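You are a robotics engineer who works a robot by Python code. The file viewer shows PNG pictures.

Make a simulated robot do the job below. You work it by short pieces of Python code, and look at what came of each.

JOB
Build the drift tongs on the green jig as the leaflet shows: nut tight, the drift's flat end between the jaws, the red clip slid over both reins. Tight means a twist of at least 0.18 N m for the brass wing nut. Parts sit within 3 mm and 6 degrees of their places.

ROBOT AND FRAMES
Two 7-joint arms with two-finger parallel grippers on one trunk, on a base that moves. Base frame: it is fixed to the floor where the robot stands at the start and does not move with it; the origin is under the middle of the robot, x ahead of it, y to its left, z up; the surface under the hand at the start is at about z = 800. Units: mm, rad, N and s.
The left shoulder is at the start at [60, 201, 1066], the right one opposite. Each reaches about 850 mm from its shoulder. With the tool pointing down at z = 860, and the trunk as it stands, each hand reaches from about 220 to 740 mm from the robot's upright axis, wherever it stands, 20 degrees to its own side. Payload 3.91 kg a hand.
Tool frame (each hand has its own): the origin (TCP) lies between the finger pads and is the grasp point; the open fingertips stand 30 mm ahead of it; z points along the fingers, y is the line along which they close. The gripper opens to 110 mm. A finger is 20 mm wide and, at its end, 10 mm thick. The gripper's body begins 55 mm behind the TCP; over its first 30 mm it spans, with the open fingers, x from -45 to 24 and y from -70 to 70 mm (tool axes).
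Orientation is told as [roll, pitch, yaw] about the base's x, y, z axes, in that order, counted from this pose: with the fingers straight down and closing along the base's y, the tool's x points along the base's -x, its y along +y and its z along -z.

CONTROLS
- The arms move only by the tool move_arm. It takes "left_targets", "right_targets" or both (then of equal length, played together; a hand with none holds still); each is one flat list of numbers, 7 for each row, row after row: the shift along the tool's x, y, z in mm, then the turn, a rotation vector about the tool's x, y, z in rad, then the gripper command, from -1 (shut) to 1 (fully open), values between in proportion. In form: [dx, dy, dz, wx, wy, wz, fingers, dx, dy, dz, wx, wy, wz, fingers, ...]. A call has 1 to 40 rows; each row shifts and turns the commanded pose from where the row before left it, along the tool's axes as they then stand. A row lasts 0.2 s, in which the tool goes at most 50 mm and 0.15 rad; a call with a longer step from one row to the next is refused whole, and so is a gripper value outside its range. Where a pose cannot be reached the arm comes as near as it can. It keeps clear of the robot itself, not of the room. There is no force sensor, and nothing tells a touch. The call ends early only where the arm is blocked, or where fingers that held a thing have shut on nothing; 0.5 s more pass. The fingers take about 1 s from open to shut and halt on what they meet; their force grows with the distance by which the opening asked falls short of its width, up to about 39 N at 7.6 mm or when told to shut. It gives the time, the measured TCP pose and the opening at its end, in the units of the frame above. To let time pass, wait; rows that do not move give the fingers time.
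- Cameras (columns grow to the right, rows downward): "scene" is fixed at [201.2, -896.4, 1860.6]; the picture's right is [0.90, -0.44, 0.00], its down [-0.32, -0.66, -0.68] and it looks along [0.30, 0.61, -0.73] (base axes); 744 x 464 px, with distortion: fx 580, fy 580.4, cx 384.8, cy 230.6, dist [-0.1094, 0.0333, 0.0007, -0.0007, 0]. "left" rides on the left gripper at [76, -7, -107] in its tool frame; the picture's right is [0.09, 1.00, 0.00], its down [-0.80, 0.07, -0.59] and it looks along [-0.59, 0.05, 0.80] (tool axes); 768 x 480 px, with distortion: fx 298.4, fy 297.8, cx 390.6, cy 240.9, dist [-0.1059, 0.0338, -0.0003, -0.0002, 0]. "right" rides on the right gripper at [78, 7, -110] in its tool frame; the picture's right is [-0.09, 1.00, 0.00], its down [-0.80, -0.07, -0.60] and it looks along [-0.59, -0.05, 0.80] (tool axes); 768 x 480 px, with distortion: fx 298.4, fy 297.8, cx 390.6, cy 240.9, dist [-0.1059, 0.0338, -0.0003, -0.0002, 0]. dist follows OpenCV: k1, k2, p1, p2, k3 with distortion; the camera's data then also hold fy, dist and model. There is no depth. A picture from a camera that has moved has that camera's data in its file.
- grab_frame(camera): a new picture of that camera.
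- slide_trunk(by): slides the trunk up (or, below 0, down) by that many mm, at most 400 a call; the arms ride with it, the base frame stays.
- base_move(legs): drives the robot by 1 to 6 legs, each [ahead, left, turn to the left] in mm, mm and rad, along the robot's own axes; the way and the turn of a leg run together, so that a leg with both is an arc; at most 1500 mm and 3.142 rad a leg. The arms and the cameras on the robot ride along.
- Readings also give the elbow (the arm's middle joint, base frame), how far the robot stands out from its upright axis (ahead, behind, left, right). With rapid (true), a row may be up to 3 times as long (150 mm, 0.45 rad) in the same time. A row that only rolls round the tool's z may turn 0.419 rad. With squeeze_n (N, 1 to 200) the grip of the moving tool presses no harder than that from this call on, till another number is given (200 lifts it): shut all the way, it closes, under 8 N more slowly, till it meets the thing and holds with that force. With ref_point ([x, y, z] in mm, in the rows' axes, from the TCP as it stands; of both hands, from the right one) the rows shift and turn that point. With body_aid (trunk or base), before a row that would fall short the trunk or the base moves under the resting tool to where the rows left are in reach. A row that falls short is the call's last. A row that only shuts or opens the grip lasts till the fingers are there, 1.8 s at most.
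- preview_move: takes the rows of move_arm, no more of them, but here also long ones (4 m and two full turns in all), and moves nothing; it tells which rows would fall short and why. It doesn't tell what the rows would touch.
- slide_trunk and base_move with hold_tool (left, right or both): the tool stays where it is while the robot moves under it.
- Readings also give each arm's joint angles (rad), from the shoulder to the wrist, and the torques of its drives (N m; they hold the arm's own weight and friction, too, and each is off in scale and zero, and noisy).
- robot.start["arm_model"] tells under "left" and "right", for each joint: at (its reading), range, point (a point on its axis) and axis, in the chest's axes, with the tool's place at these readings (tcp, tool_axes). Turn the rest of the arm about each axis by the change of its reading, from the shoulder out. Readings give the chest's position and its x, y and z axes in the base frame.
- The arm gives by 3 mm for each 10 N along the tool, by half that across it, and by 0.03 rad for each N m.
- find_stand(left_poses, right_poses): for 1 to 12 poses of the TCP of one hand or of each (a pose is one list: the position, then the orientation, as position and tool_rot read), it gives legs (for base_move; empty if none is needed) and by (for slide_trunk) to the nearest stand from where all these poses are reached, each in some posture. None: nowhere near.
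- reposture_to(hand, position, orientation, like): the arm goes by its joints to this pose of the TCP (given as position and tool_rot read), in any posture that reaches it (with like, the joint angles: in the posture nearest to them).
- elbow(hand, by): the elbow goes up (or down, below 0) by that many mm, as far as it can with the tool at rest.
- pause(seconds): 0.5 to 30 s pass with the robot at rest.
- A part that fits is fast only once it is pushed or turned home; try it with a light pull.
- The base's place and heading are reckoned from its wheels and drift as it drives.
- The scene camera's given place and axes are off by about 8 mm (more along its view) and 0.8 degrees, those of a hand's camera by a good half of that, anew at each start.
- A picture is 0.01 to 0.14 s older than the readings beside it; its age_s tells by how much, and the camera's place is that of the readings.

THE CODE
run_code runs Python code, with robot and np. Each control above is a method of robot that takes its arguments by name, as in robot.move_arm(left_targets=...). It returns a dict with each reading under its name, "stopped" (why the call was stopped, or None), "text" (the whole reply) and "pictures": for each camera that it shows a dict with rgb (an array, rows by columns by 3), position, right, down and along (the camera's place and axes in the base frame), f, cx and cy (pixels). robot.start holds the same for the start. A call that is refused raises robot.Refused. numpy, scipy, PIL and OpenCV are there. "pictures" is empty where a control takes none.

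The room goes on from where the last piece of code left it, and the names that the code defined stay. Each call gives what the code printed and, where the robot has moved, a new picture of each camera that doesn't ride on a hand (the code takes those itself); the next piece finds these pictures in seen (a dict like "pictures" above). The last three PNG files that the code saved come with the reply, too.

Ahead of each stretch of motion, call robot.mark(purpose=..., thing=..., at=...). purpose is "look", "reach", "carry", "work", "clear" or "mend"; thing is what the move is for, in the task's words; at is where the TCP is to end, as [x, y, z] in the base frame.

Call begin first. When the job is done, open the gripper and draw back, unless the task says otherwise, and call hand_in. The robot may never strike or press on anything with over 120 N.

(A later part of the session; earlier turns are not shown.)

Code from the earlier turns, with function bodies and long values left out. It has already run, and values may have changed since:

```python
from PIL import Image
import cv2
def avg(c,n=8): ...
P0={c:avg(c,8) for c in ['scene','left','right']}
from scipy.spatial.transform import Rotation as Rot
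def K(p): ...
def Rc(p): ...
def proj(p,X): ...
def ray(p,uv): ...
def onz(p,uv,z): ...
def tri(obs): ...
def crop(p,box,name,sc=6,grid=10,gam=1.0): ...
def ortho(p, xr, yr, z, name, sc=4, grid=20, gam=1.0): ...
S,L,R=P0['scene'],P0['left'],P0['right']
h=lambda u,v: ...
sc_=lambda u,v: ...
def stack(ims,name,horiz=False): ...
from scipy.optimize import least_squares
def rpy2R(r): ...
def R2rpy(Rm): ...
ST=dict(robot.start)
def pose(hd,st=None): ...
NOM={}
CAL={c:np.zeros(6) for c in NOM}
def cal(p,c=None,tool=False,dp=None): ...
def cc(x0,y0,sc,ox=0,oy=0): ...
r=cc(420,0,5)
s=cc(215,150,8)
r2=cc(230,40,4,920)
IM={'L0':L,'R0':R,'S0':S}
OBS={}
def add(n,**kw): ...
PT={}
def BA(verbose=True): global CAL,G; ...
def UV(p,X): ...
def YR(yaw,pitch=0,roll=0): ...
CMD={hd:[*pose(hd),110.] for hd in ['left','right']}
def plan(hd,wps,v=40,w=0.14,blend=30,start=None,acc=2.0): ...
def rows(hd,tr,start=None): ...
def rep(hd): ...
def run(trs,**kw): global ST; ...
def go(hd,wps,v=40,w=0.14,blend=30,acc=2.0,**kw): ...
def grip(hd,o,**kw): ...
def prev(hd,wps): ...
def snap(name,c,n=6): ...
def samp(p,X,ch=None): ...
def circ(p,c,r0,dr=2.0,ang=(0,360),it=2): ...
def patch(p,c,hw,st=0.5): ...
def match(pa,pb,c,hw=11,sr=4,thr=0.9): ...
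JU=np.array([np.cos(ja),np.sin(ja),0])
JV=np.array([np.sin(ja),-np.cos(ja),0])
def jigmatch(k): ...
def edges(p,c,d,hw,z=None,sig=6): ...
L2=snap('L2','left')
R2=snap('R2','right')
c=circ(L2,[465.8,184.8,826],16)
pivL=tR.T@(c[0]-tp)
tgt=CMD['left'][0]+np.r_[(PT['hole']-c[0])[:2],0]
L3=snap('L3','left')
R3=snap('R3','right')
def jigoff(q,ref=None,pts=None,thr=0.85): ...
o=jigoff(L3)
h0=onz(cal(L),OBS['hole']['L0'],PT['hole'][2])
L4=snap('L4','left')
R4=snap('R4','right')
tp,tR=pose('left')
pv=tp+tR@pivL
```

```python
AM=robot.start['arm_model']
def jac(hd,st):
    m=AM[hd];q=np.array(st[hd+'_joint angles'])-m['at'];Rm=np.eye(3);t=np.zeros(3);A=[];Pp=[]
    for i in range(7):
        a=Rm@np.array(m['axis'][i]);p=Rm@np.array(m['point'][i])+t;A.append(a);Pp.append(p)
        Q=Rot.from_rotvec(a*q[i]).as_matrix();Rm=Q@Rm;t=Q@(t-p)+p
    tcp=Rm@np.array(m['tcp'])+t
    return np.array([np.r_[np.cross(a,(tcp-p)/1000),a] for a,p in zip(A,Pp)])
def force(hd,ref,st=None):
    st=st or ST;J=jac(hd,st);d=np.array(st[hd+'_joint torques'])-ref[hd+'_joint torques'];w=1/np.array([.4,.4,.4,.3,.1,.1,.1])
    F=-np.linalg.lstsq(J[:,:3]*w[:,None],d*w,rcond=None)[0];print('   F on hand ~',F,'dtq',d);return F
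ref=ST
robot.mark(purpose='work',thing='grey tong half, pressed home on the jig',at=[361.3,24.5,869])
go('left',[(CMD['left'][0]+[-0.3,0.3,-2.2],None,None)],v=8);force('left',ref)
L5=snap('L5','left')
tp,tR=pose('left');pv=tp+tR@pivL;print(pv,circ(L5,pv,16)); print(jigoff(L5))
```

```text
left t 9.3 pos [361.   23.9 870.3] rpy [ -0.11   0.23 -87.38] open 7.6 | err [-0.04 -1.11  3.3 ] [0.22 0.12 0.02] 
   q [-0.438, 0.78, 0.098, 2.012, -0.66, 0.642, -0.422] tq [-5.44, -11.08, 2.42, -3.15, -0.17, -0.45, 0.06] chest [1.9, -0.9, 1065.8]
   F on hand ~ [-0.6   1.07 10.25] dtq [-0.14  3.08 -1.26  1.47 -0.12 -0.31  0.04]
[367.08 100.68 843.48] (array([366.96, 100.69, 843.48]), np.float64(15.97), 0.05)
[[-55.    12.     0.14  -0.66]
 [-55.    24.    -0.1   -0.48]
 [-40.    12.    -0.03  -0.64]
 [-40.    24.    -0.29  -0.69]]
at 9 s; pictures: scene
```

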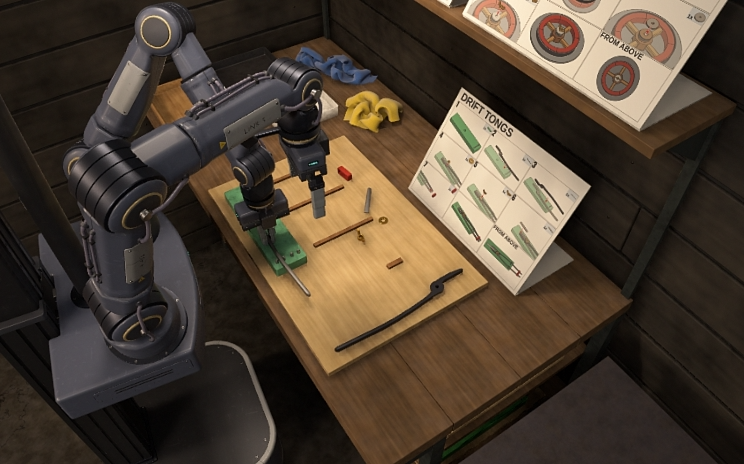

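```python
robot.mark(purpose='clear',thing='grey tong half with the stud',at=[570,140,990])
p0=CMD['left'][0].copy()
run({'left':[(p0+[0,0,2.5],CMD['left'][1],0),(p0+[0,0,2.5],CMD['left'][1],30)]})
L6=snap('L6','left');print(circ(L6,[366.6,101.3,844],16),circ(L6,[366.6,101.3,858.8],3,1));print(jigoff(L6))
go('left',[([p0[0],p0[1],925],None,36),([570,140,990],YR(0),42)],blend=25)
L7=snap('L7','left');R5=snap('R5','right');S1=snap('S1','scene',3)
crop(L7,(0,0,768,480),'l.png',2,50,0.8)
crop(R5,(360,0,760,160),'r.png',4,20,0.7)
```

```text
left t 10.2 pos [361.2  23.9 870.8] rpy [ -0.11   0.23 -87.38] open 29.7 | err [ 0.16 -1.11  1.3 ] [0.22 0.12 0.02] 
   q [-0.436, 0.778, 0.098, 2.012, -0.658, 0.644, -0.424] tq [-5.77, -13.06, 3.2, -3.0, 0.01, -0.02, -0.04] chest [2.2, -1.0, 1065.6]
(array([366.82, 100.73, 844.  ]), np.float64(15.9), 0.06) (array([366.96, 100.68, 858.8 ]), np.float64(3.02), 0.0)
[[-55.    12.    -0.15  -0.51]
 [-55.    24.    -0.06  -0.55]
 [-40.    12.    -0.01  -0.64]
 [-40.    24.    -0.26  -0.62]]
left t 13.8 pos [569.3 139.1 990. ] rpy [-0.06  0.23  0.  ] open 42.6 | err [-0.7 -0.9  0. ] [-0.06  0.23  0.  ] 
   q [-0.295, 0.791, -0.168, 1.244, -0.244, 1.189, 0.274] tq [-7.22, -17.27, 2.4, -5.55, -0.07, -0.13, -0.06] chest [1.5, 0.2, 1066.3]
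at 14 s; pictures: scene, l.png, r.png
```

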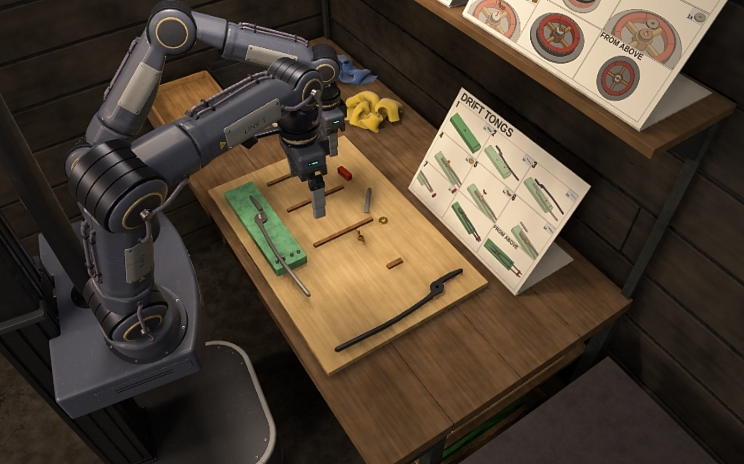

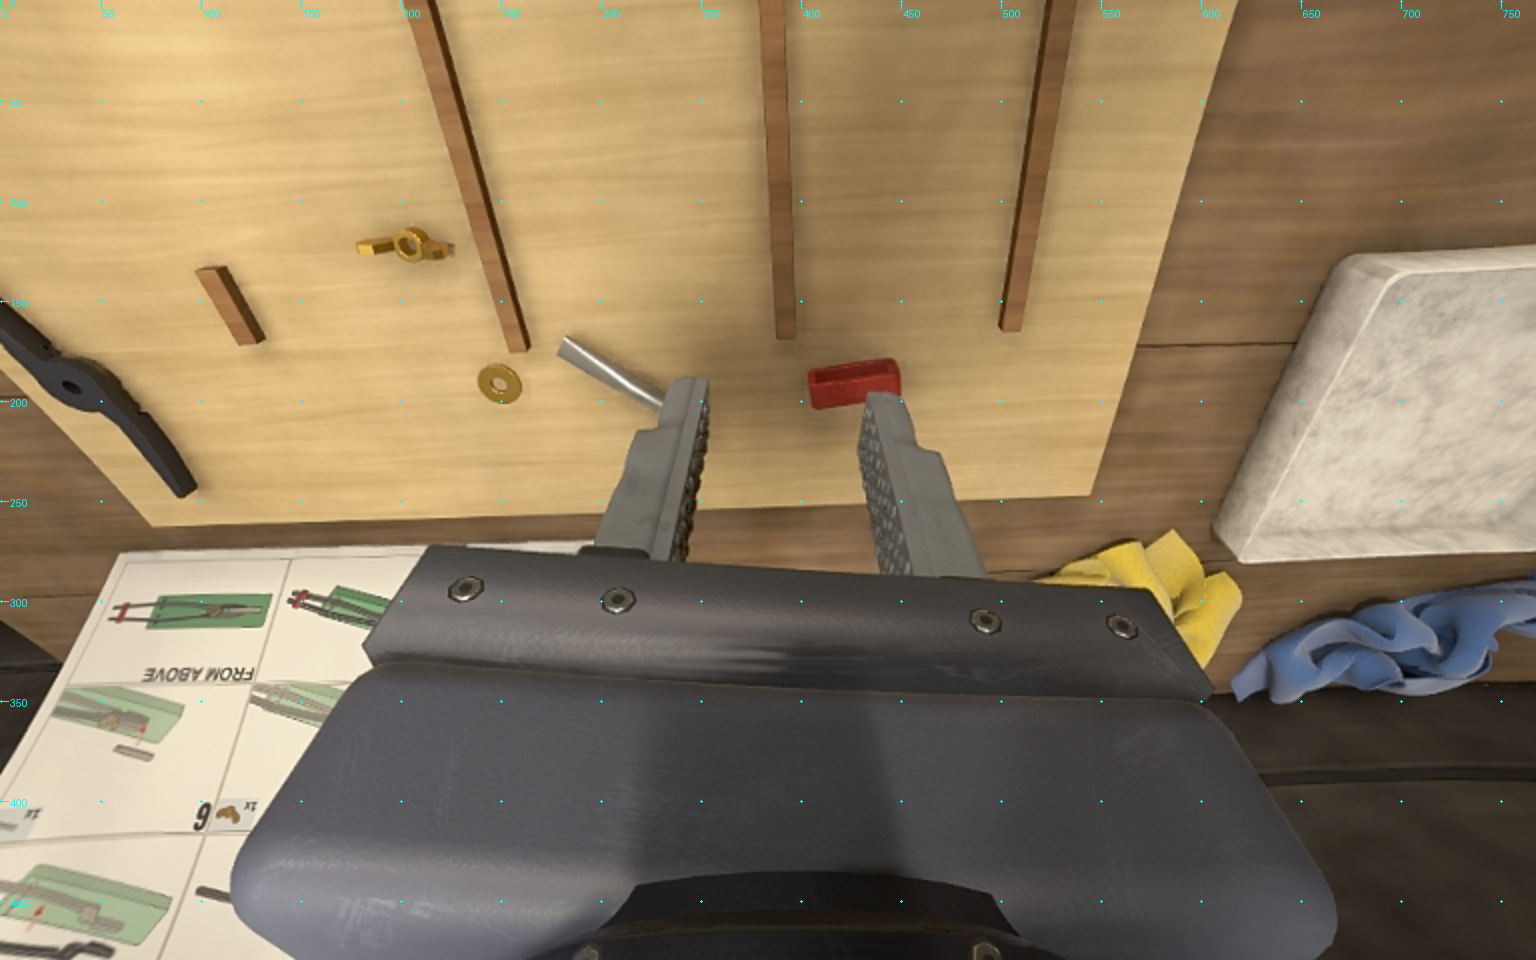

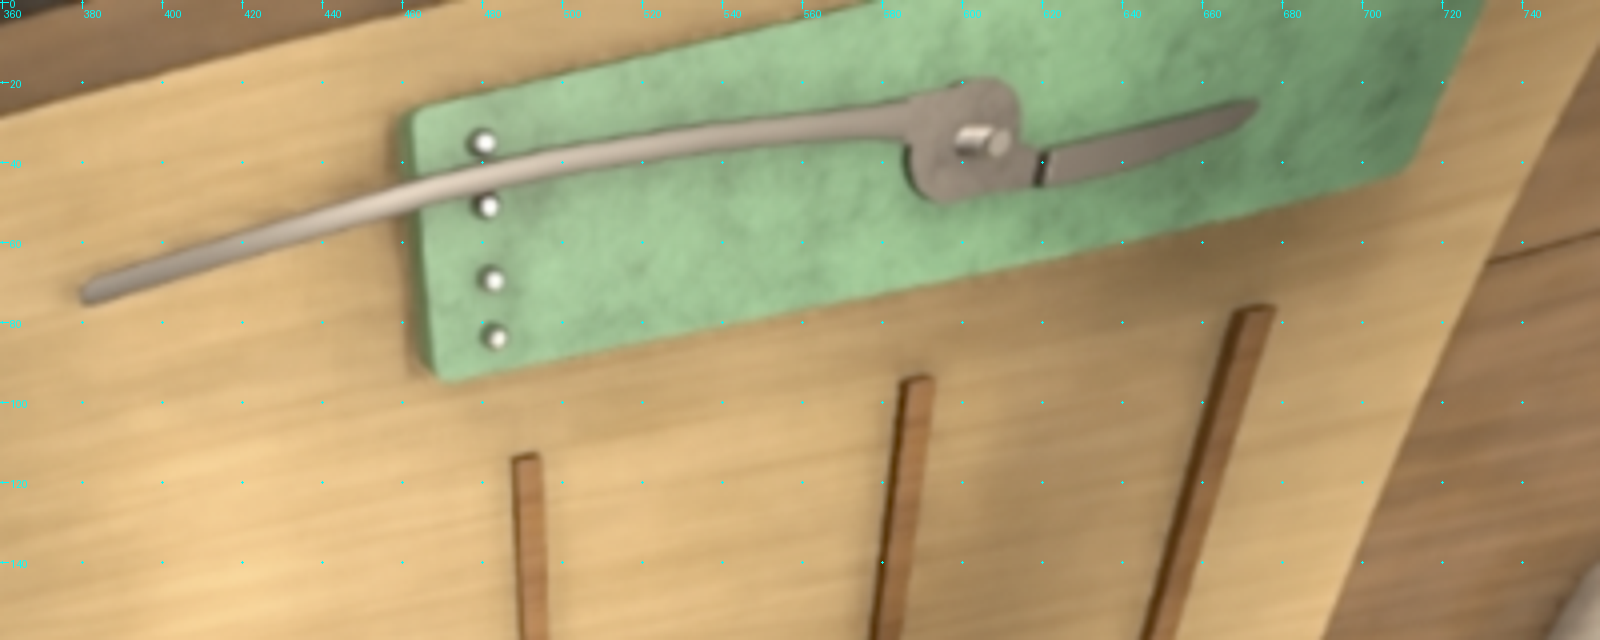

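```python
add('c_fr',L7=h(152,527));add('c_fl',L7=h(1090,494));add('s1f',L7=h(517,351));add('s2f',L7=h(786,338));add('s3f',L7=h(1011,331));add('washer',L7=h(499.5,383.5));add('boss2',L7=h(71,387))
BA(False);print(CAL,PT['washer'],PT['boss2'],PT['hole'],PT['c_fr'])
Sc=cal(S);L7=cal(IM['L7']);Lc=cal(L);Rc_=cal(R);L1=cal(IM['L1'])
def leafc(x):
    o=x[:3];a=x[3];t=x[4];u=np.array([np.sin(a),-np.cos(a),0]);v=np.array([np.cos(a)*np.cos(t),np.sin(a)*np.cos(t),np.sin(t)])
    return o,u,v,x[5],x[6]
def fl(x):
    o,u,v,W,H=leafc(x);C=np.array([o+H*v,o+H*v+W*u,o+W*u,o])
    return np.r_[(proj(Sc,C)-[sc_(1088,68),sc_(1604,466),sc_(1301,900),sc_(873,470)]).ravel(),proj(L7,C[2])-h(120,554),proj(L1,C[3])-cc(530,195,6)(991,272),proj(Rc_,C[3])-r(503,1318),proj(Rc_,C[2])-r2(1298,1021)]
so=least_squares(fl,[760,77,802,0.134,1.0,424,318]);print(so.x,so.fun);LF=leafc(so.x)
def leaf(p,ur,vr,name,sc=8,gam=1.):
    o,u,v,W,H=LF;us=ur[0]+(np.arange(int((ur[1]-ur[0])*sc))+.5)/sc;vs=vr[1]-(np.arange(int((vr[1]-vr[0])*sc))+.5)/sc
    U,V=np.meshgrid(us,vs);uv=proj(p,o+U[...,None]*u+V[...,None]*v).astype(np.float32)
    im=Image.fromarray(cv2.remap((255*(p['rgbf']/255.)**gam).astype(np.uint8),uv[...,0],uv[...,1],cv2.INTER_LANCZOS4))
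    if name: im.save(name)
    return im
leaf(L7,(200,425),(0,200),'l.png',7)
crop(L7,(0,100,345,260),'r.png',5,20,0.7)
```

```text
{'left': array([  6.27,  -1.12, -10.48,   0.  ,   0.01,  -0.  ]), 'right': array([-7.57, -0.  , 11.85, -0.  , -0.  ,  0.  ]), 'scene': array([ 5.24, -0.67, -0.19, -0.01, -0.  , -0.  ])} [642.78 -11.54 814.99] [ 657.77 -254.6   825.8 ] [366.41 101.74 838.33] [ 774.41 -286.28  812.82]
[758.68  75.58 804.02   0.13   1.05 419.35 299.46] [-0.06  0.05  0.06 -0.03  0.03  0.2  -0.06  0.22 -0.12 -0.25  0.42  0.11 -0.46 -0.96  0.41  0.39]
at 14 s; pictures: l.png, r.png
```

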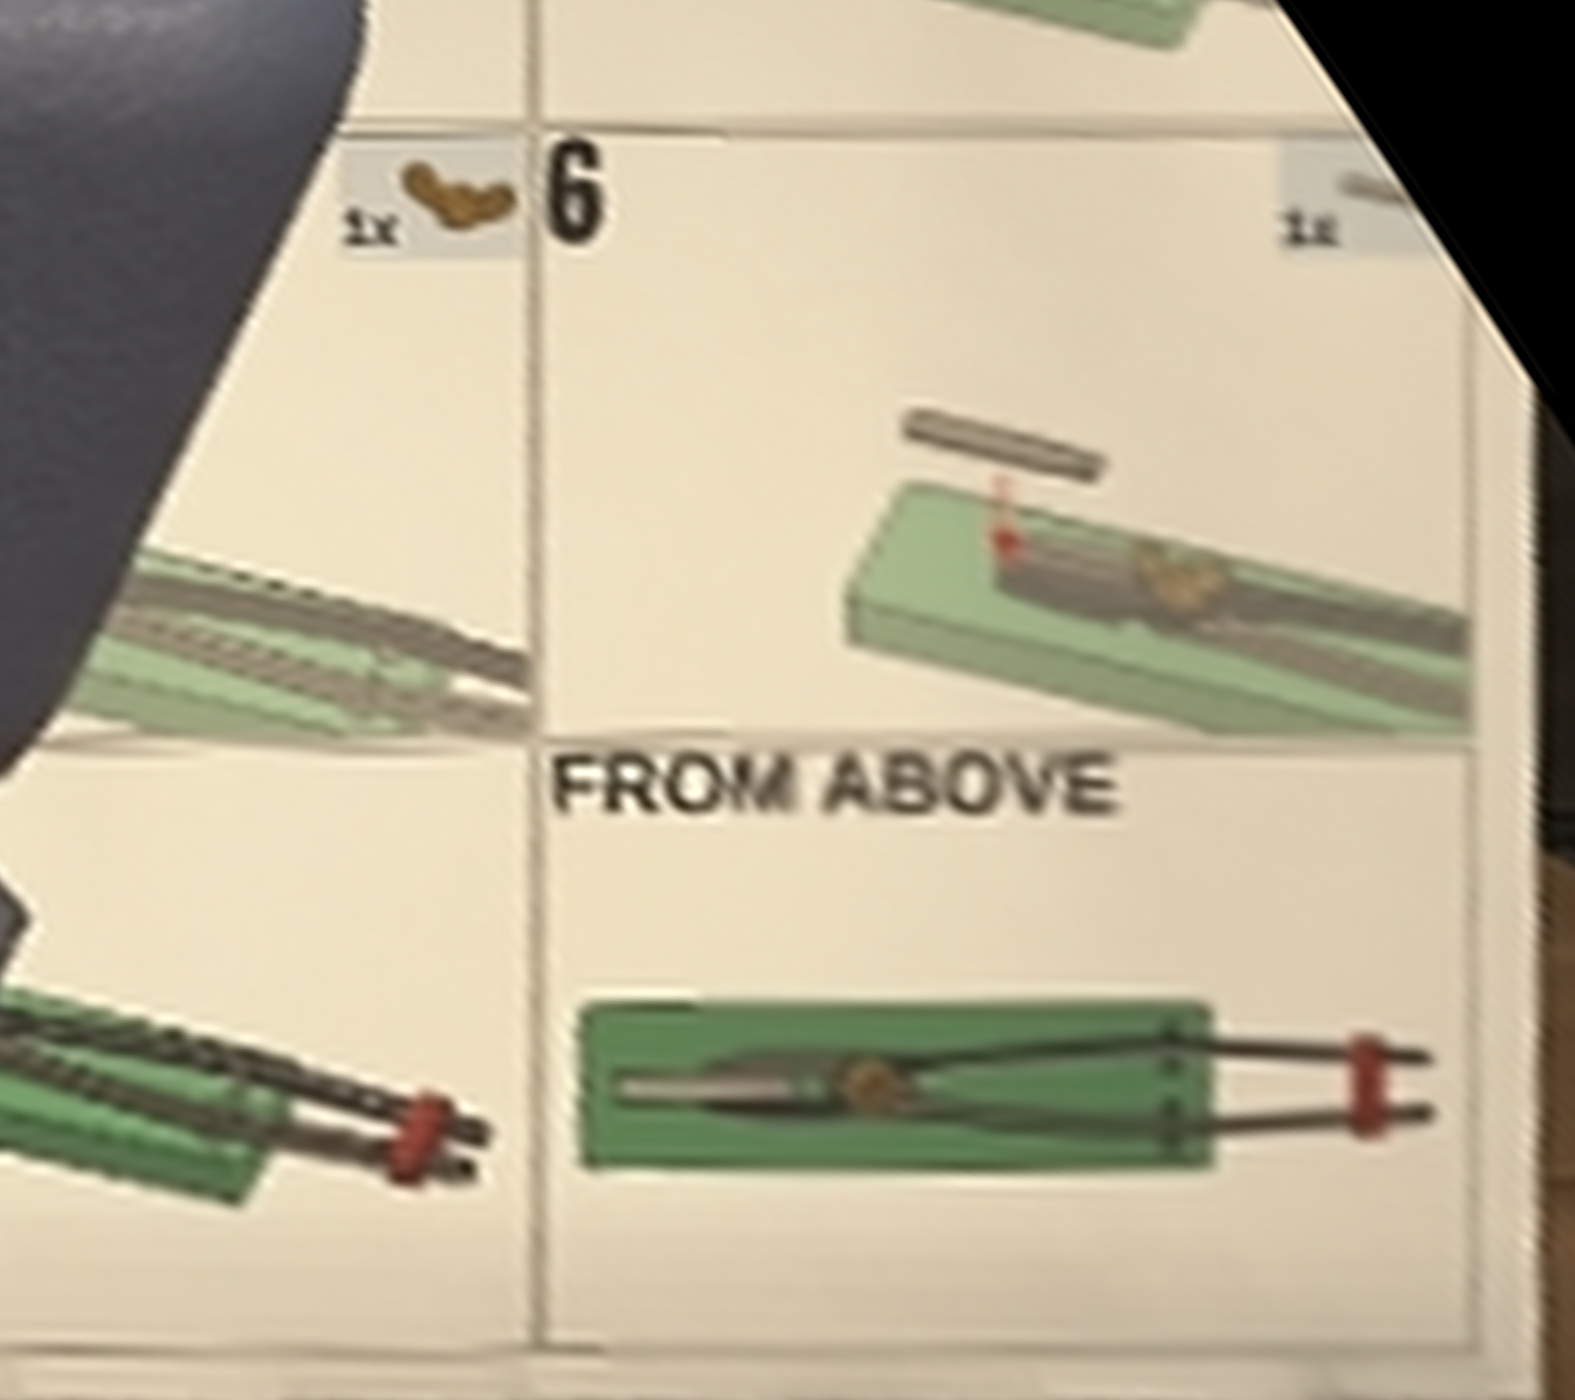

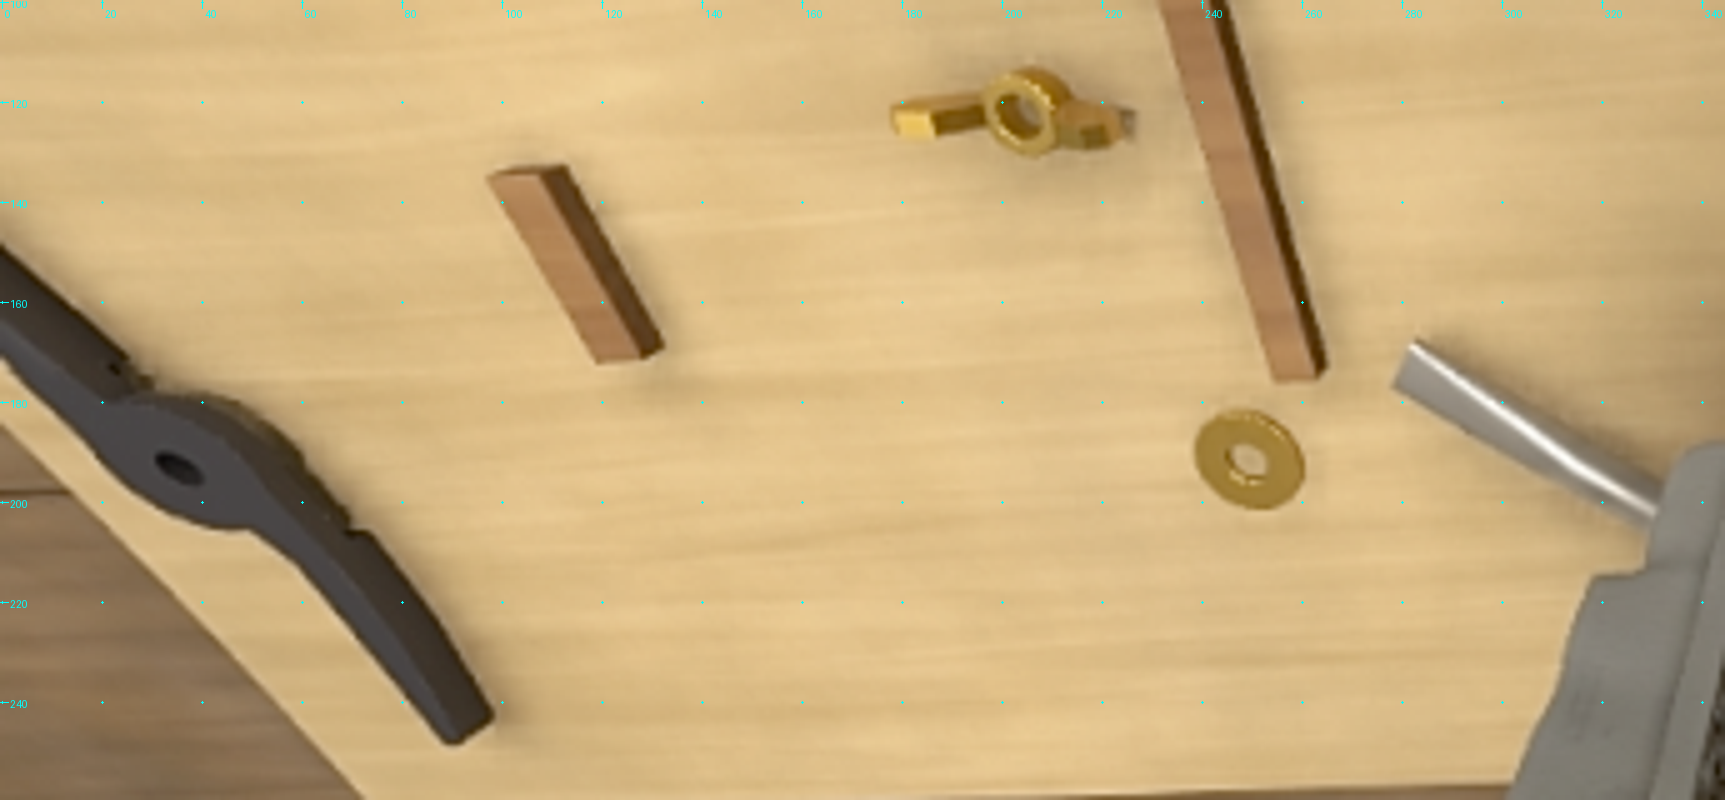

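```python
def vcam(hd,p,Rm):
    q=dict(P0[hd]);q['tp']=np.array(p,float);q['tR']=Rm;return cal(q)
o,u,v,W,H=LF
pts=np.array([o+a_*u+b_*v for a_,b_ in [(282,45),(343,45),(405,45),(343,136),(200,55)]])
for p,yw in [((570,-260,970),-90),((580,-270,950),-90),((580,-270,970),-100),((575,-265,970),-80),((585,-240,950),-90),((590,-230,950),-100),((600,-220,940),-95)]:
    uv=proj(vcam('right',p,YR(yw)),pts);print(p,yw,uv.round().tolist(),round(123/np.linalg.norm(uv[0]-uv[2]),2))
for x in [630,610,600,590,580,570,560,550,530,514,500,450,410]:
    y0=np.interp(x,[394,500,560,630],[-301,-293,-283,-267]);e=edges(Rc_,[x,y0,820],[0,1,0],9);print(x,round(y0+np.mean(e),2),round(e[1]-e[0],1))
```

```text
(570, -260, 970) -90 [[779.0, 10.0], [721.0, 117.0], [689.0, 188.0], [1164.0, 94.0], [1361.0, -626.0]] 0.61
(580, -270, 950) -90 [[832.0, -25.0], [743.0, 109.0], [703.0, 189.0], [1504.0, 39.0], [2167.0, -1386.0]] 0.49
(580, -270, 970) -100 [[841.0, -148.0], [752.0, 30.0], [720.0, 125.0], [2063.0, -387.0], [2432.0, -2413.0]] 0.41
(575, -265, 970) -80 [[733.0, 84.0], [684.0, 166.0], [650.0, 226.0], [904.0, 208.0], [1022.0, -202.0]] 0.75
(585, -240, 950) -90 [[758.0, 57.0], [709.0, 153.0], [679.0, 220.0], [1112.0, 170.0], [1193.0, -410.0]] 0.68
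(590, -230, 950) -100 [[778.0, -9.0], [732.0, 108.0], [709.0, 185.0], [1535.0, -2.0], [1387.0, -805.0]] 0.6
(600, -220, 940) -95 [[741.0, 64.0], [704.0, 159.0], [681.0, 226.0], [1155.0, 174.0], [1076.0, -353.0]] 0.71
630 -269.07 12.7
610 -274.25 11.2
600 -276.73 10.8
590 -278.92 11.3
580 -281.38 10.6
570 -283.34 11.3
560 -285.37 11.3
550 -287.27 11.3
530 -290.67 11.2
514 -292.82 11.0
500 -294.45 10.8
450 -298.45 10.9
410 -301.52 11.2
at 14 s; pictures: none, as the robot has not moved
```

```python
robot.mark(purpose='reach',thing='black tong half',at=[594,-278.5,844])
go('right',[([580,-250,965],YR(-85),60)],w=0.148,acc=1)
R6=snap('R6','right',12)
go('right',[([594,-278.5,885],YR(-167.5),36)],w=0.148,acc=1)
R7=snap('R7','right')
leaf(R6,(270,420),(10,90),'l.png',11)
stack([crop(R6,(0,0,768,330),None,2,50,0.8),crop(R7,(0,0,768,330),None,2,50,0.8)],'r.png')
ortho(R7,(500,700),(-350,-200),824,'s.png',6,20,0.7)
```

```text
right t 17.6 pos [ 578.1 -250.9  966.9] rpy [ -0.11  -0.23 -85.2 ] open 58.9 | err [-1.9 -0.9  1.9] [-0.24  0.09 -0.2 ] 
   q [-0.087, 0.764, -0.182, 1.237, -0.251, 1.145, 1.548] tq [-5.62, -14.19, 1.06, -4.8, -0.04, 0.06, -0.14] chest [2.9, 0.9, 1065.8]
right t 20.2 pos [ 592.8 -279.1  887.4] rpy [  -0.17   -0.23 -167.53] open 36.7 | err [-1.2 -0.6  2.4] [ 0.12  0.26 -0.03] 
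   q [-0.134, 0.949, -0.478, 1.199, 0.047, 0.998, 2.752] tq [-5.64, -14.92, -0.36, -4.51, -0.07, -0.01, -0.16] chest [3.5, -0.5, 1065.0]
at 20 s; pictures: scene, l.png, r.png, s.png
```

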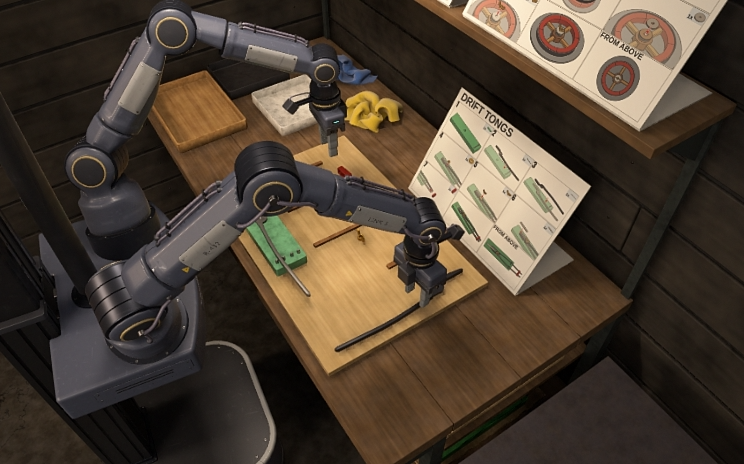

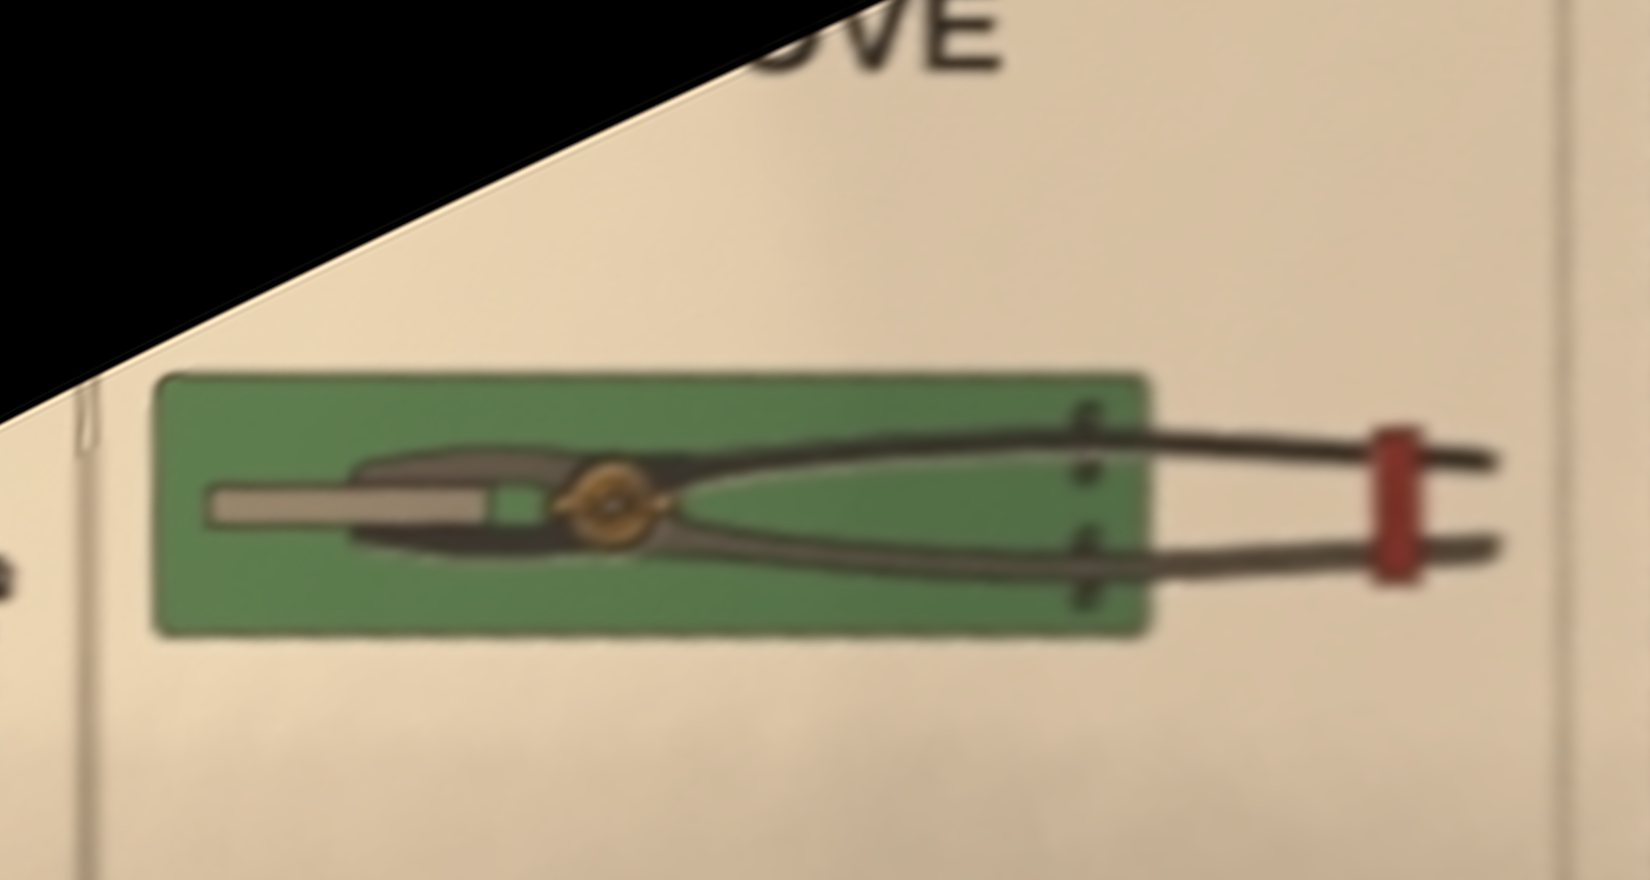

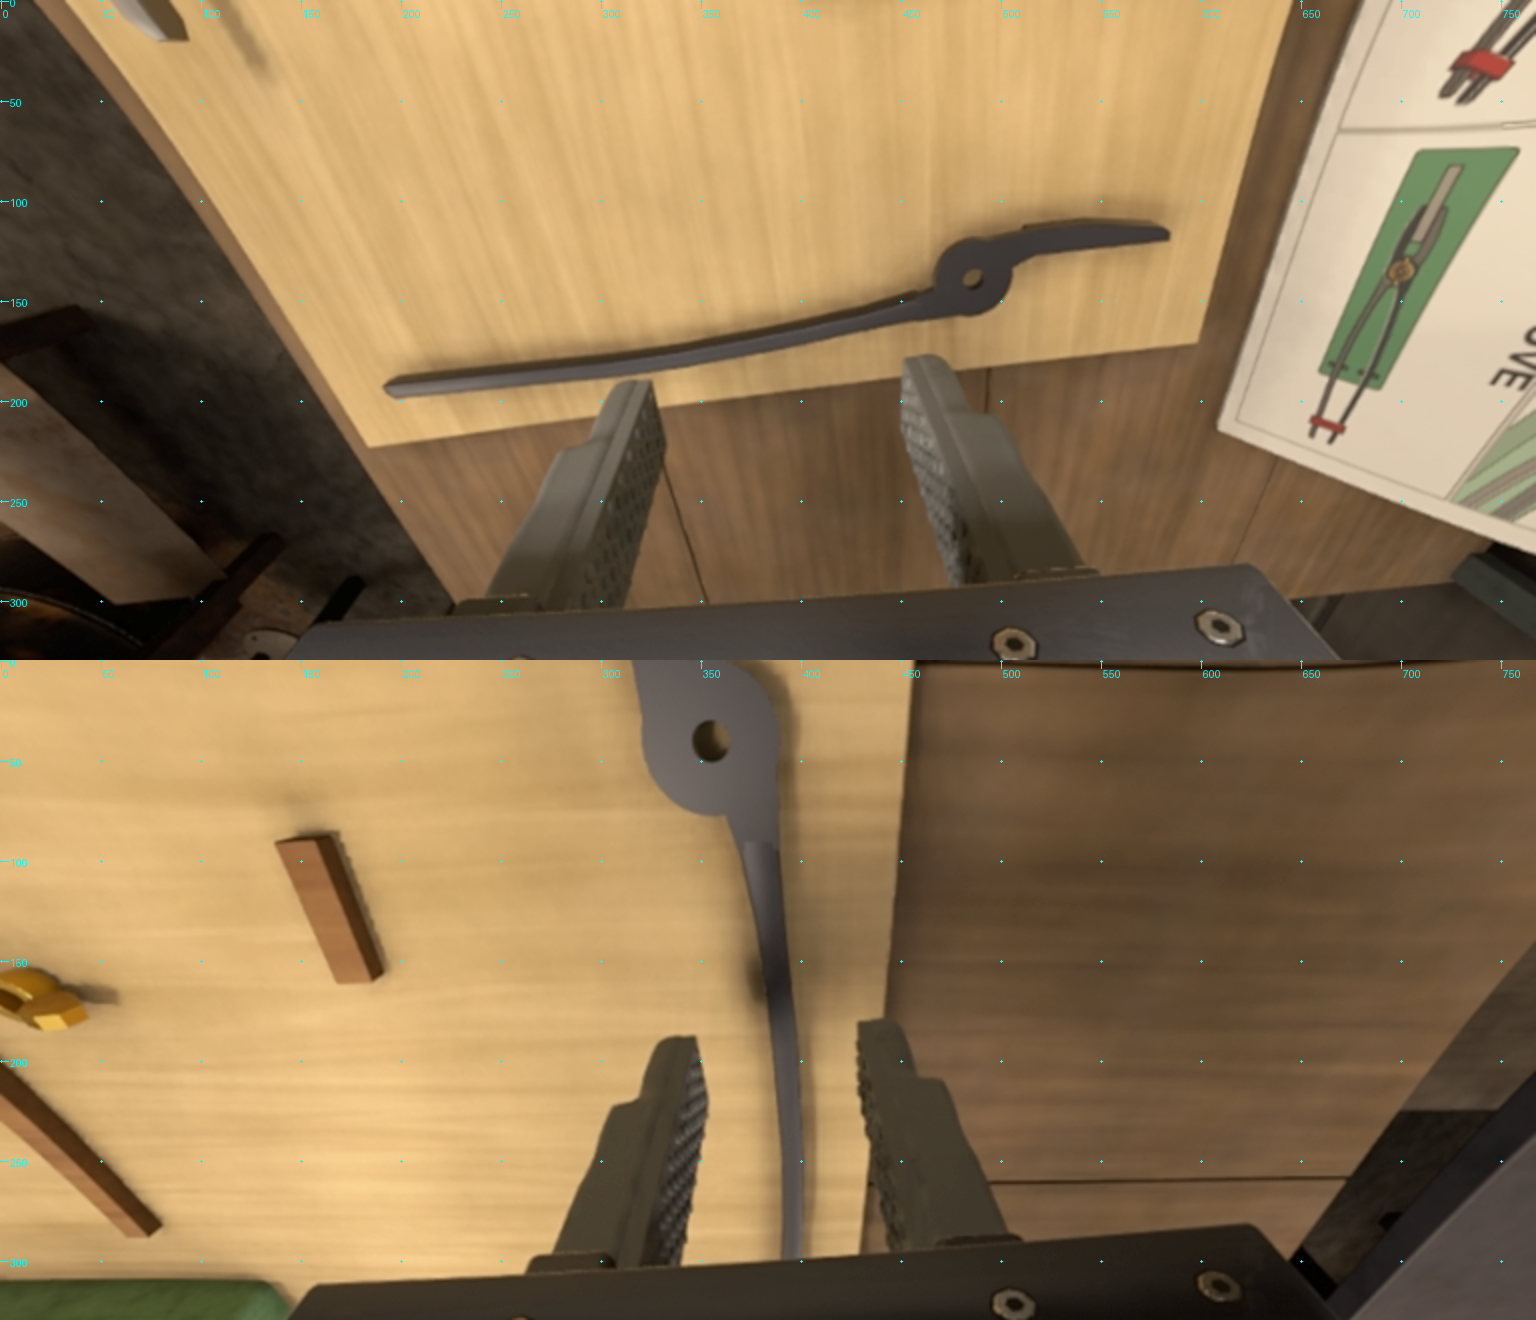

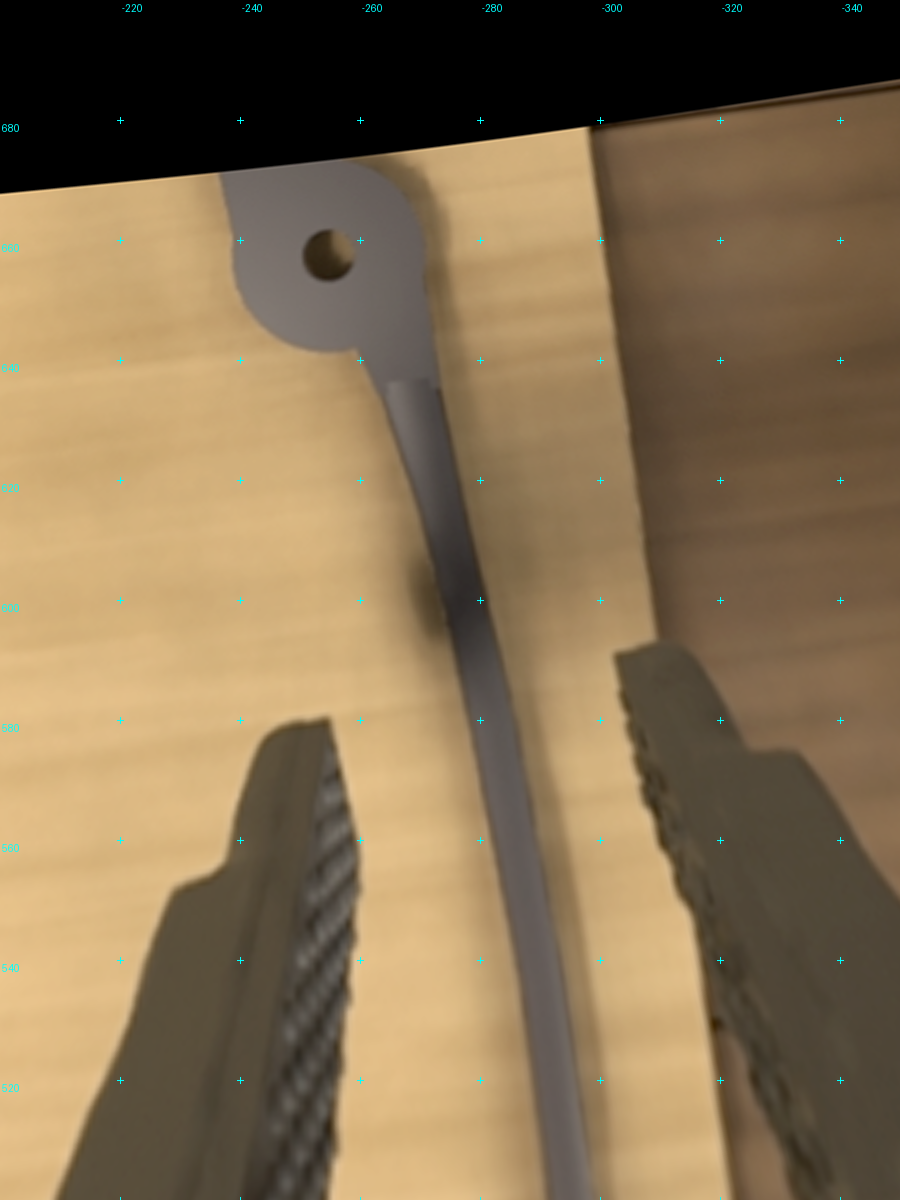

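```python
for k in ['R6','R7']:
    q=cal(IM[k]);c=circ(q,[657.6,-254.7,824.5],4.3,1.5);print(k,c,circ(q,[657.6,-254.7,824.5],16,ang=(230,340)));add('boss2',**{k:proj(q,c[0])})
OBS['boss2'].pop('R0')
add('c_fr',R6=h(1198,343));add('c_nr',R6=h(368,447))
a=cc(0,100,5)
OBS['bn']=dict(L7=a(513,173),R7=h(355,983-660),S0=s(1382,926));OBS['bf']=dict(L7=a(620,361),R7=h(295,840-660),R0=r2(1634,721),S0=s(1492,870))
add('s1n',R7=h(135,1237-660))
OBS['s1n'].pop('R7')
BA()
R7=cal(IM['R7'])
for x in [610,600,590,580,514]:
    y0=np.interp(x,[394,500,560,630],[-301,-294,-285,-268]);e=edges(R7,[x,y0,821],[0,1,0],7);print(x,round(y0+np.mean(e),2),round(e[1]-e[0],1))
```

```text
R6 (array([ 656.57, -255.54,  824.5 ]), np.float64(3.41), 0.12) (array([ 656.3, -255.2,  824.5]), np.float64(17.28), 0.1)
R7 (array([ 657.38, -254.84,  824.5 ]), np.float64(4.31), 0.04) (array([ 657.26, -254.99,  824.5 ]), np.float64(16.0), 0.06)
left [ 0.17 -0.14  0.17  0.19  0.02  0.01 -0.14 -0.17] [-0.04 -0.04  0.1   0.06 -0.08  0.01  0.06  0.14] [ 0.43 -0.01  0.02 -0.01]
right [ 0.32  0.35  0.12  0.27 -0.02 -0.04 -0.16  0.1 ] [-0.09 -0.04  0.02  0.15  0.15  0.16 -0.19 -0.4 ] [ 0.    0.44 -0.12  0.03]
L0 rms 0.19 []
L1 rms 0.12 []
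L7 rms 0.13 []
R0 rms 0.26 []
R6 rms 0.4 []
R7 rms 0.16 []
S0 rms 0.34 []
left [  6.26  -1.01 -10.57] [ 0.05  0.46 -0.01] sd [0.44 0.19 0.71] [0.06 0.09 0.06]
right [-7.6  -0.   11.72] [-0.18 -0.16  0.2 ] sd [0.37 0.13 0.67] [0.05 0.08 0.06]
scene [ 4.39 -0.94  1.1 ] [-0.68 -0.1  -0.18] sd [4.34 2.76 4.14] [0.16 0.19 0.11]
G [  9.54  30.    55.22  23.71  24.63  44.9  -63.5 ]
hole [366.29 101.7  838.24] [0.36 0.36 0.78]
pin0 [357.8  -45.76 846.77] [0.38 0.45 0.86]
pin1 [374.95 -43.43 846.77] [0.39 0.45 0.86]
pin2 [395.55 -40.48 846.74] [0.4  0.45 0.86]
pin3 [412.38 -38.14 846.72] [0.42 0.45 0.87]
s1n [457.56 -16.85 819.98] [0.48 0.55 0.88]
s1f [619.91   3.48 820.06] [0.52 0.47 0.87]
s2n [439.1  121.11 819.97] [0.36 0.38 0.87]
s2f [602.23 142.93 820.07] [0.48 0.39 0.87]
s3n [423.55 234.68 820.  ] [0.51 0.61 0.88]
s3f [586.96 257.05 819.99] [0.57 0.6  0.88]
washer [642.65 -11.9  814.91] [0.67 0.49 1.18]
bn [ 585.25 -150.92  820.98] [0.39 0.41 0.79]
bf [ 624.78 -145.96  821.07] [0.36 0.39 0.79]
boss2 [ 657.22 -254.96  825.75] [0.35 0.31 0.86]
c_fr [ 774.44 -287.32  813.08] [0.76 0.63 0.95]
c_nr [ 360.37 -341.47  813.13] [0.57 0.56 0.94]
c_fl [689.79 344.92 813.11] [0.93 1.13 0.97]
stud0 [465.91 184.96 840.55] [0.36 0.38 1.14]
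610 -274.78 8.3
600 -275.11 12.6
590 -279.74 8.3
580 -281.77 8.5
514 -293.5 8.5
at 20 s; pictures: none, as the robot has not moved
```

```python
for k,p in IM.items():
    if p['cam']!='scene':
        print(k,p['tR'].T@(p['position']-p['tp']),np.degrees(Rot.from_matrix((Rc(p)@p['tR']).T@NOM[p['cam']][1]).as_rotvec()))
go('right',[([594.5,-278.2,843.5],YR(-167.3),26)],v=22)
grip('right',0)
R8=snap('R8','right')
crop(R8,(200,0,600,310),'r.png',4,20,0.7)
print(circ(R8,[657.3,-254.9,825],4.3,1.5),circ(R8,[657.3,-254.9,825],16,ang=(90,200)))
```

```text
L0 [  76.78   -7.36 -106.37] [0. 0. 0.]
R0 [  78.71    6.7  -110.52] [0. 0. 0.]
L1 [  76.38   -6.33 -106.83] [ 0.09 -0.04 -0.09]
R1 [  78.51    6.6  -110.52] [-0.01  0.06  0.  ]
L2 [  75.     -6.05 -106.46] [-0.02 -0.11 -0.1 ]
R2 [  78.61    6.7  -110.42] [-0.01  0.05  0.  ]
L3 [  75.14   -7.54 -106.67] [ 0.12  0.06 -0.06]
R3 [  78.41    7.3  -107.52] [-0.06  0.09  0.01]
L4 [  76.24   -7.37 -107.12] [-0.02  0.07  0.  ]
R4 [  78.31    7.2  -107.52] [-0.06  0.08  0.02]
L5 [  75.49   -6.48 -106.29] [-0.12  0.07 -0.04]
L6 [  75.49   -6.38 -106.29] [-0.06  0.08 -0.04]
L7 [  76.13   -7.01 -106.19] [-0.01 -0.04 -0.02]
R5 [  78.31    7.3  -107.52] [-0.05  0.08  0.02]
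R6 [  78.92    8.45 -108.93] [-0.08 -0.   -0.11]
R7 [  78.47    6.88 -108.34] [ 0.07  0.01 -0.04]
right t 21.7 pos [ 593.6 -278.1  844.7] rpy [   0.      0.06 -167.25] open 24.8 | err [-0.9  0.1  1.2] [ 0.01 -0.06  0.05] 
   q [-0.105, 1.021, -0.469, 1.206, 0.061, 0.915, 2.738] tq [-5.45, -14.13, -0.64, -3.94, 0.02, 0.0, -0.15] chest [3.3, -0.4, 1065.1]
right t 22.3 pos [ 593.7 -277.9  844.8] rpy [   0.     -0.11 -167.07] open 7.3 | err [-0.8  0.3  1.3] [-0.03  0.11  0.23] 
   q [-0.103, 1.021, -0.468, 1.204, 0.061, 0.916, 2.737] tq [-4.28, -15.04, -0.65, -3.25, -0.13, -0.01, -0.16] chest [3.4, -0.3, 1065.1]
(array([ 658.42, -253.85,  825.  ]), np.float64(4.3), 0.03) (array([ 658.4 , -253.87,  825.  ]), np.float64(16.01), 0.04)
at 22 s; pictures: scene, r.png
```

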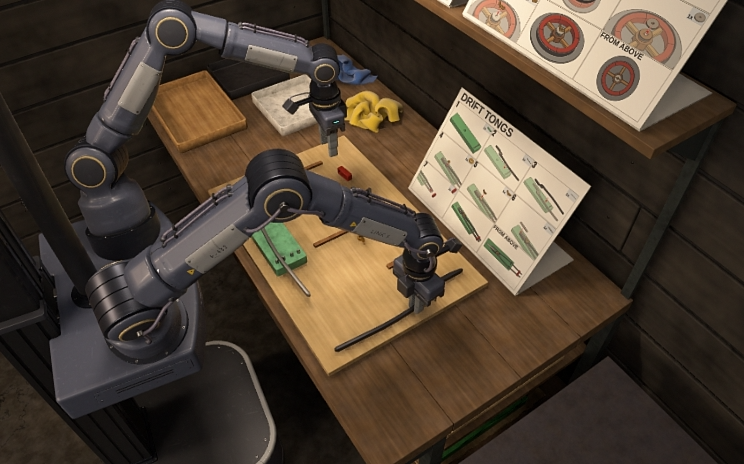

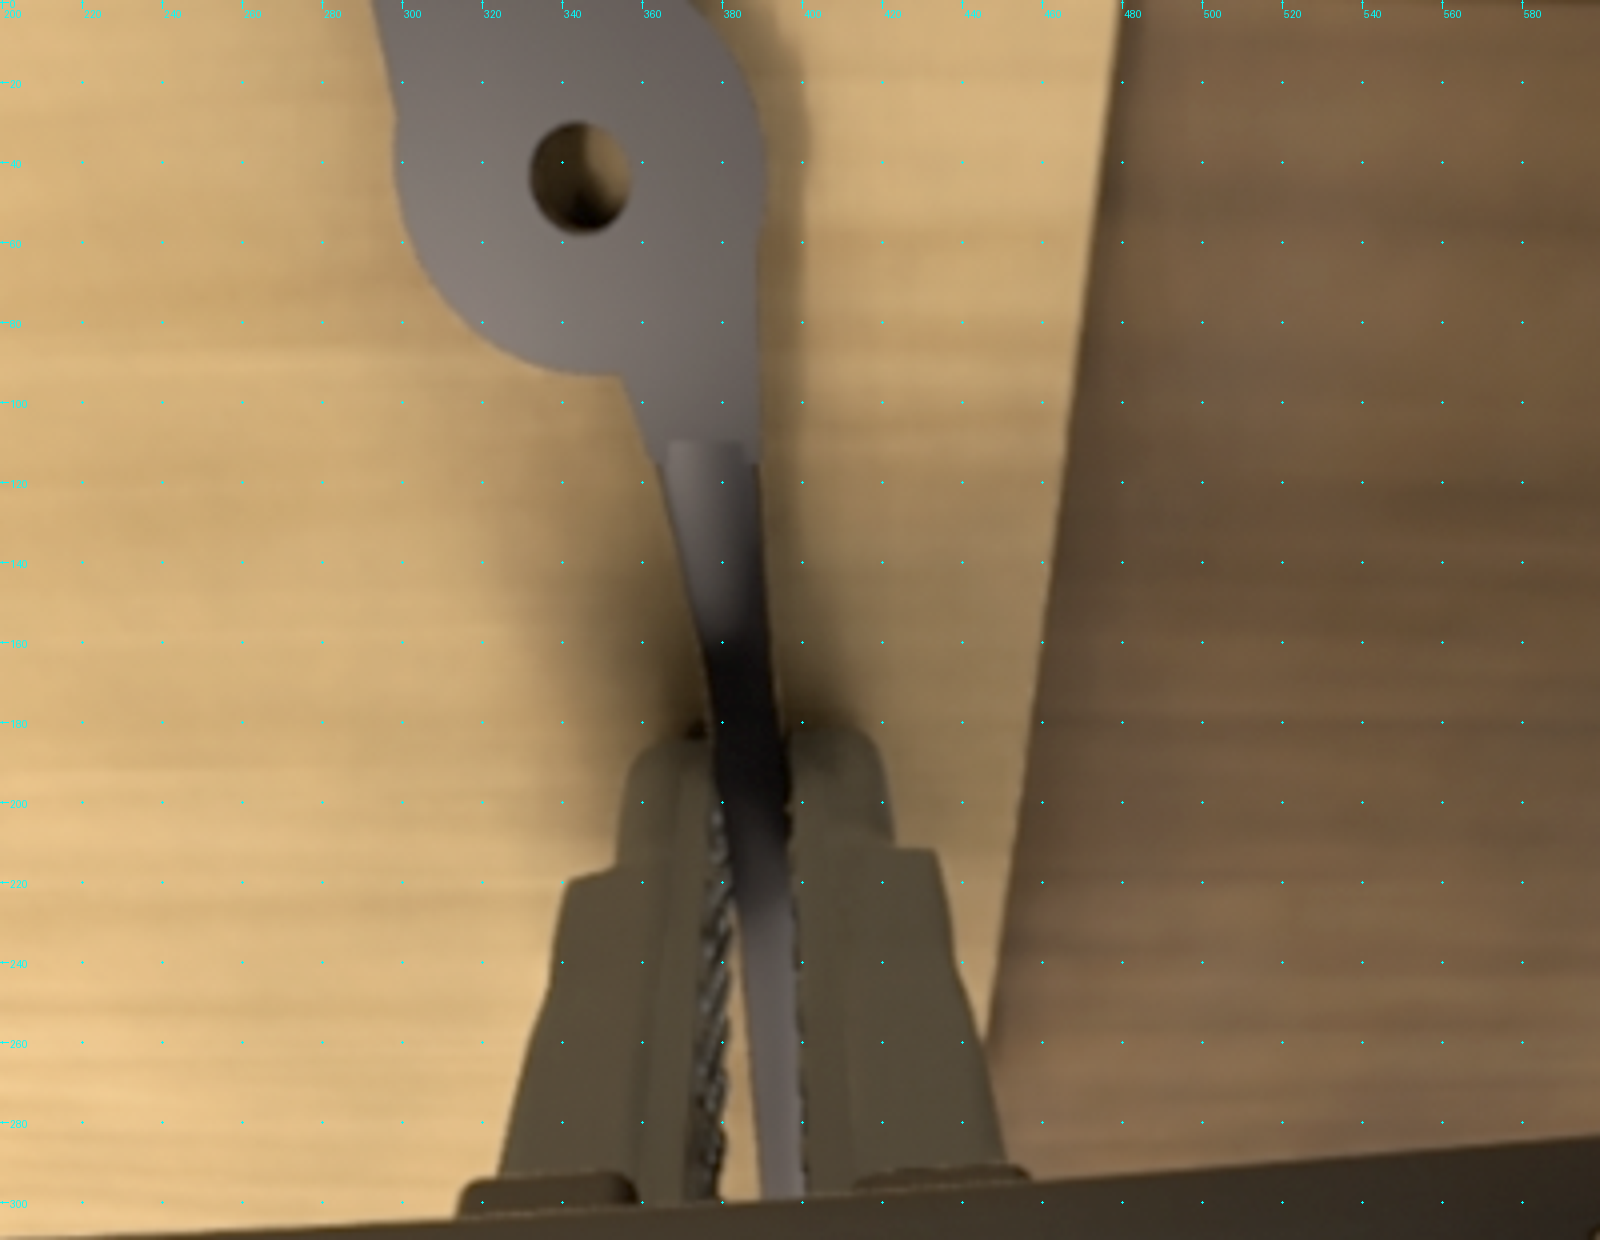

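```python
for k,p in IM.items():
    if p['cam']!='scene': print(k,p['tp'],p['position'],p['tR'].T@(p['position']-p['tp']))
tp,tR=pose('right');c=circ(R8,[657.3,-254.9,825],4.3,1.5)[0];holeR=tR.T@(c-tp);print(holeR)
# rein point 146 mm from the pivot, from the view before the grip
piv=np.array([657.3,-254.9]);rp=np.array([516.4,-293.2]);hd0=np.degrees(np.arctan2(*(rp-piv)[::-1]))
pm=(PT['pin2']+PT['pin3'])/2;stud=np.array([366.8,101.3,858.6]);hd1=np.degrees(np.arctan2(*(pm-stud)[1::-1]));print(hd0,hd1,(hd1-hd0)%360)
S2=snap('S2','scene',3)
for q in (cal(IM['S1']),S2): print([round(y0+np.mean(edges(q,[x,y0,820],[0,1,0],14,sig=14)),2) for x,y0 in [(410,-301),(480,-296),(720,-236)]])
```

```text
L0 [ 428.   121.7 1073.6] [ 351.1  114.6 1179.9] [  76.78   -7.36 -106.37]
R0 [ 416.8 -158.2 1157.3] [ 338.2 -151.5 1267.9] [  78.71    6.7  -110.52]
L1 [461.3 108.8 900.1] [ 452.   185.2 1006.7] [  76.38   -6.33 -106.83]
R1 [ 416.7 -158.5 1157.3] [ 338.3 -151.9 1267.9] [  78.51    6.6  -110.52]
L2 [459.5 108.6 852.6] [450.3 182.5 959.6] [  75.     -6.05 -106.46]
R2 [ 416.7 -158.6 1157.3] [ 338.2 -151.9 1267.8] [  78.61    6.7  -110.42]
L3 [359.9  24.2 887.7] [349.3  98.5 994.7] [  75.14   -7.54 -106.67]
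R3 [ 416.8 -158.6 1158.6] [ 338.5 -151.3 1266.2] [  78.41    7.3  -107.52]
L4 [361.1  23.9 870.4] [350.7  99.1 978. ] [  76.24   -7.37 -107.12]
R4 [ 416.5 -158.6 1158.7] [ 338.3 -151.4 1266.3] [  78.31    7.2  -107.52]
L5 [361.   23.9 870.3] [351.3  98.6 976.9] [  75.49   -6.48 -106.29]
L6 [361.2  23.9 870.8] [351.6  98.6 977.4] [  75.49   -6.38 -106.29]
L7 [569.3 139.1 990. ] [ 493.6  132.2 1096.5] [  76.13   -7.01 -106.19]
R5 [ 416.5 -158.4 1158.7] [ 338.3 -151.1 1266.3] [  78.31    7.3  -107.52]
R6 [ 578.1 -250.9  966.9] [ 580.1 -171.1 1075.5] [  78.92    8.45 -108.93]
R7 [ 592.8 -279.1  887.4] [ 671.4 -269.1  995.4] [  78.47    6.88 -108.34]
R8 [ 593.7 -277.9  844.8] [ 670.  -266.2  954.5] [  76.76    5.66 -109.85]
[68.5  -8.96 19.66]
-164.7930637046847 -75.19594056466674 89.59712314001796
[np.float64(-301.17), np.float64(-296.32), np.float64(-236.17)]
[np.float64(-300.75), np.float64(-295.5), np.float64(-235.77)]
at 22 s; pictures: none, as the robot has not moved
```

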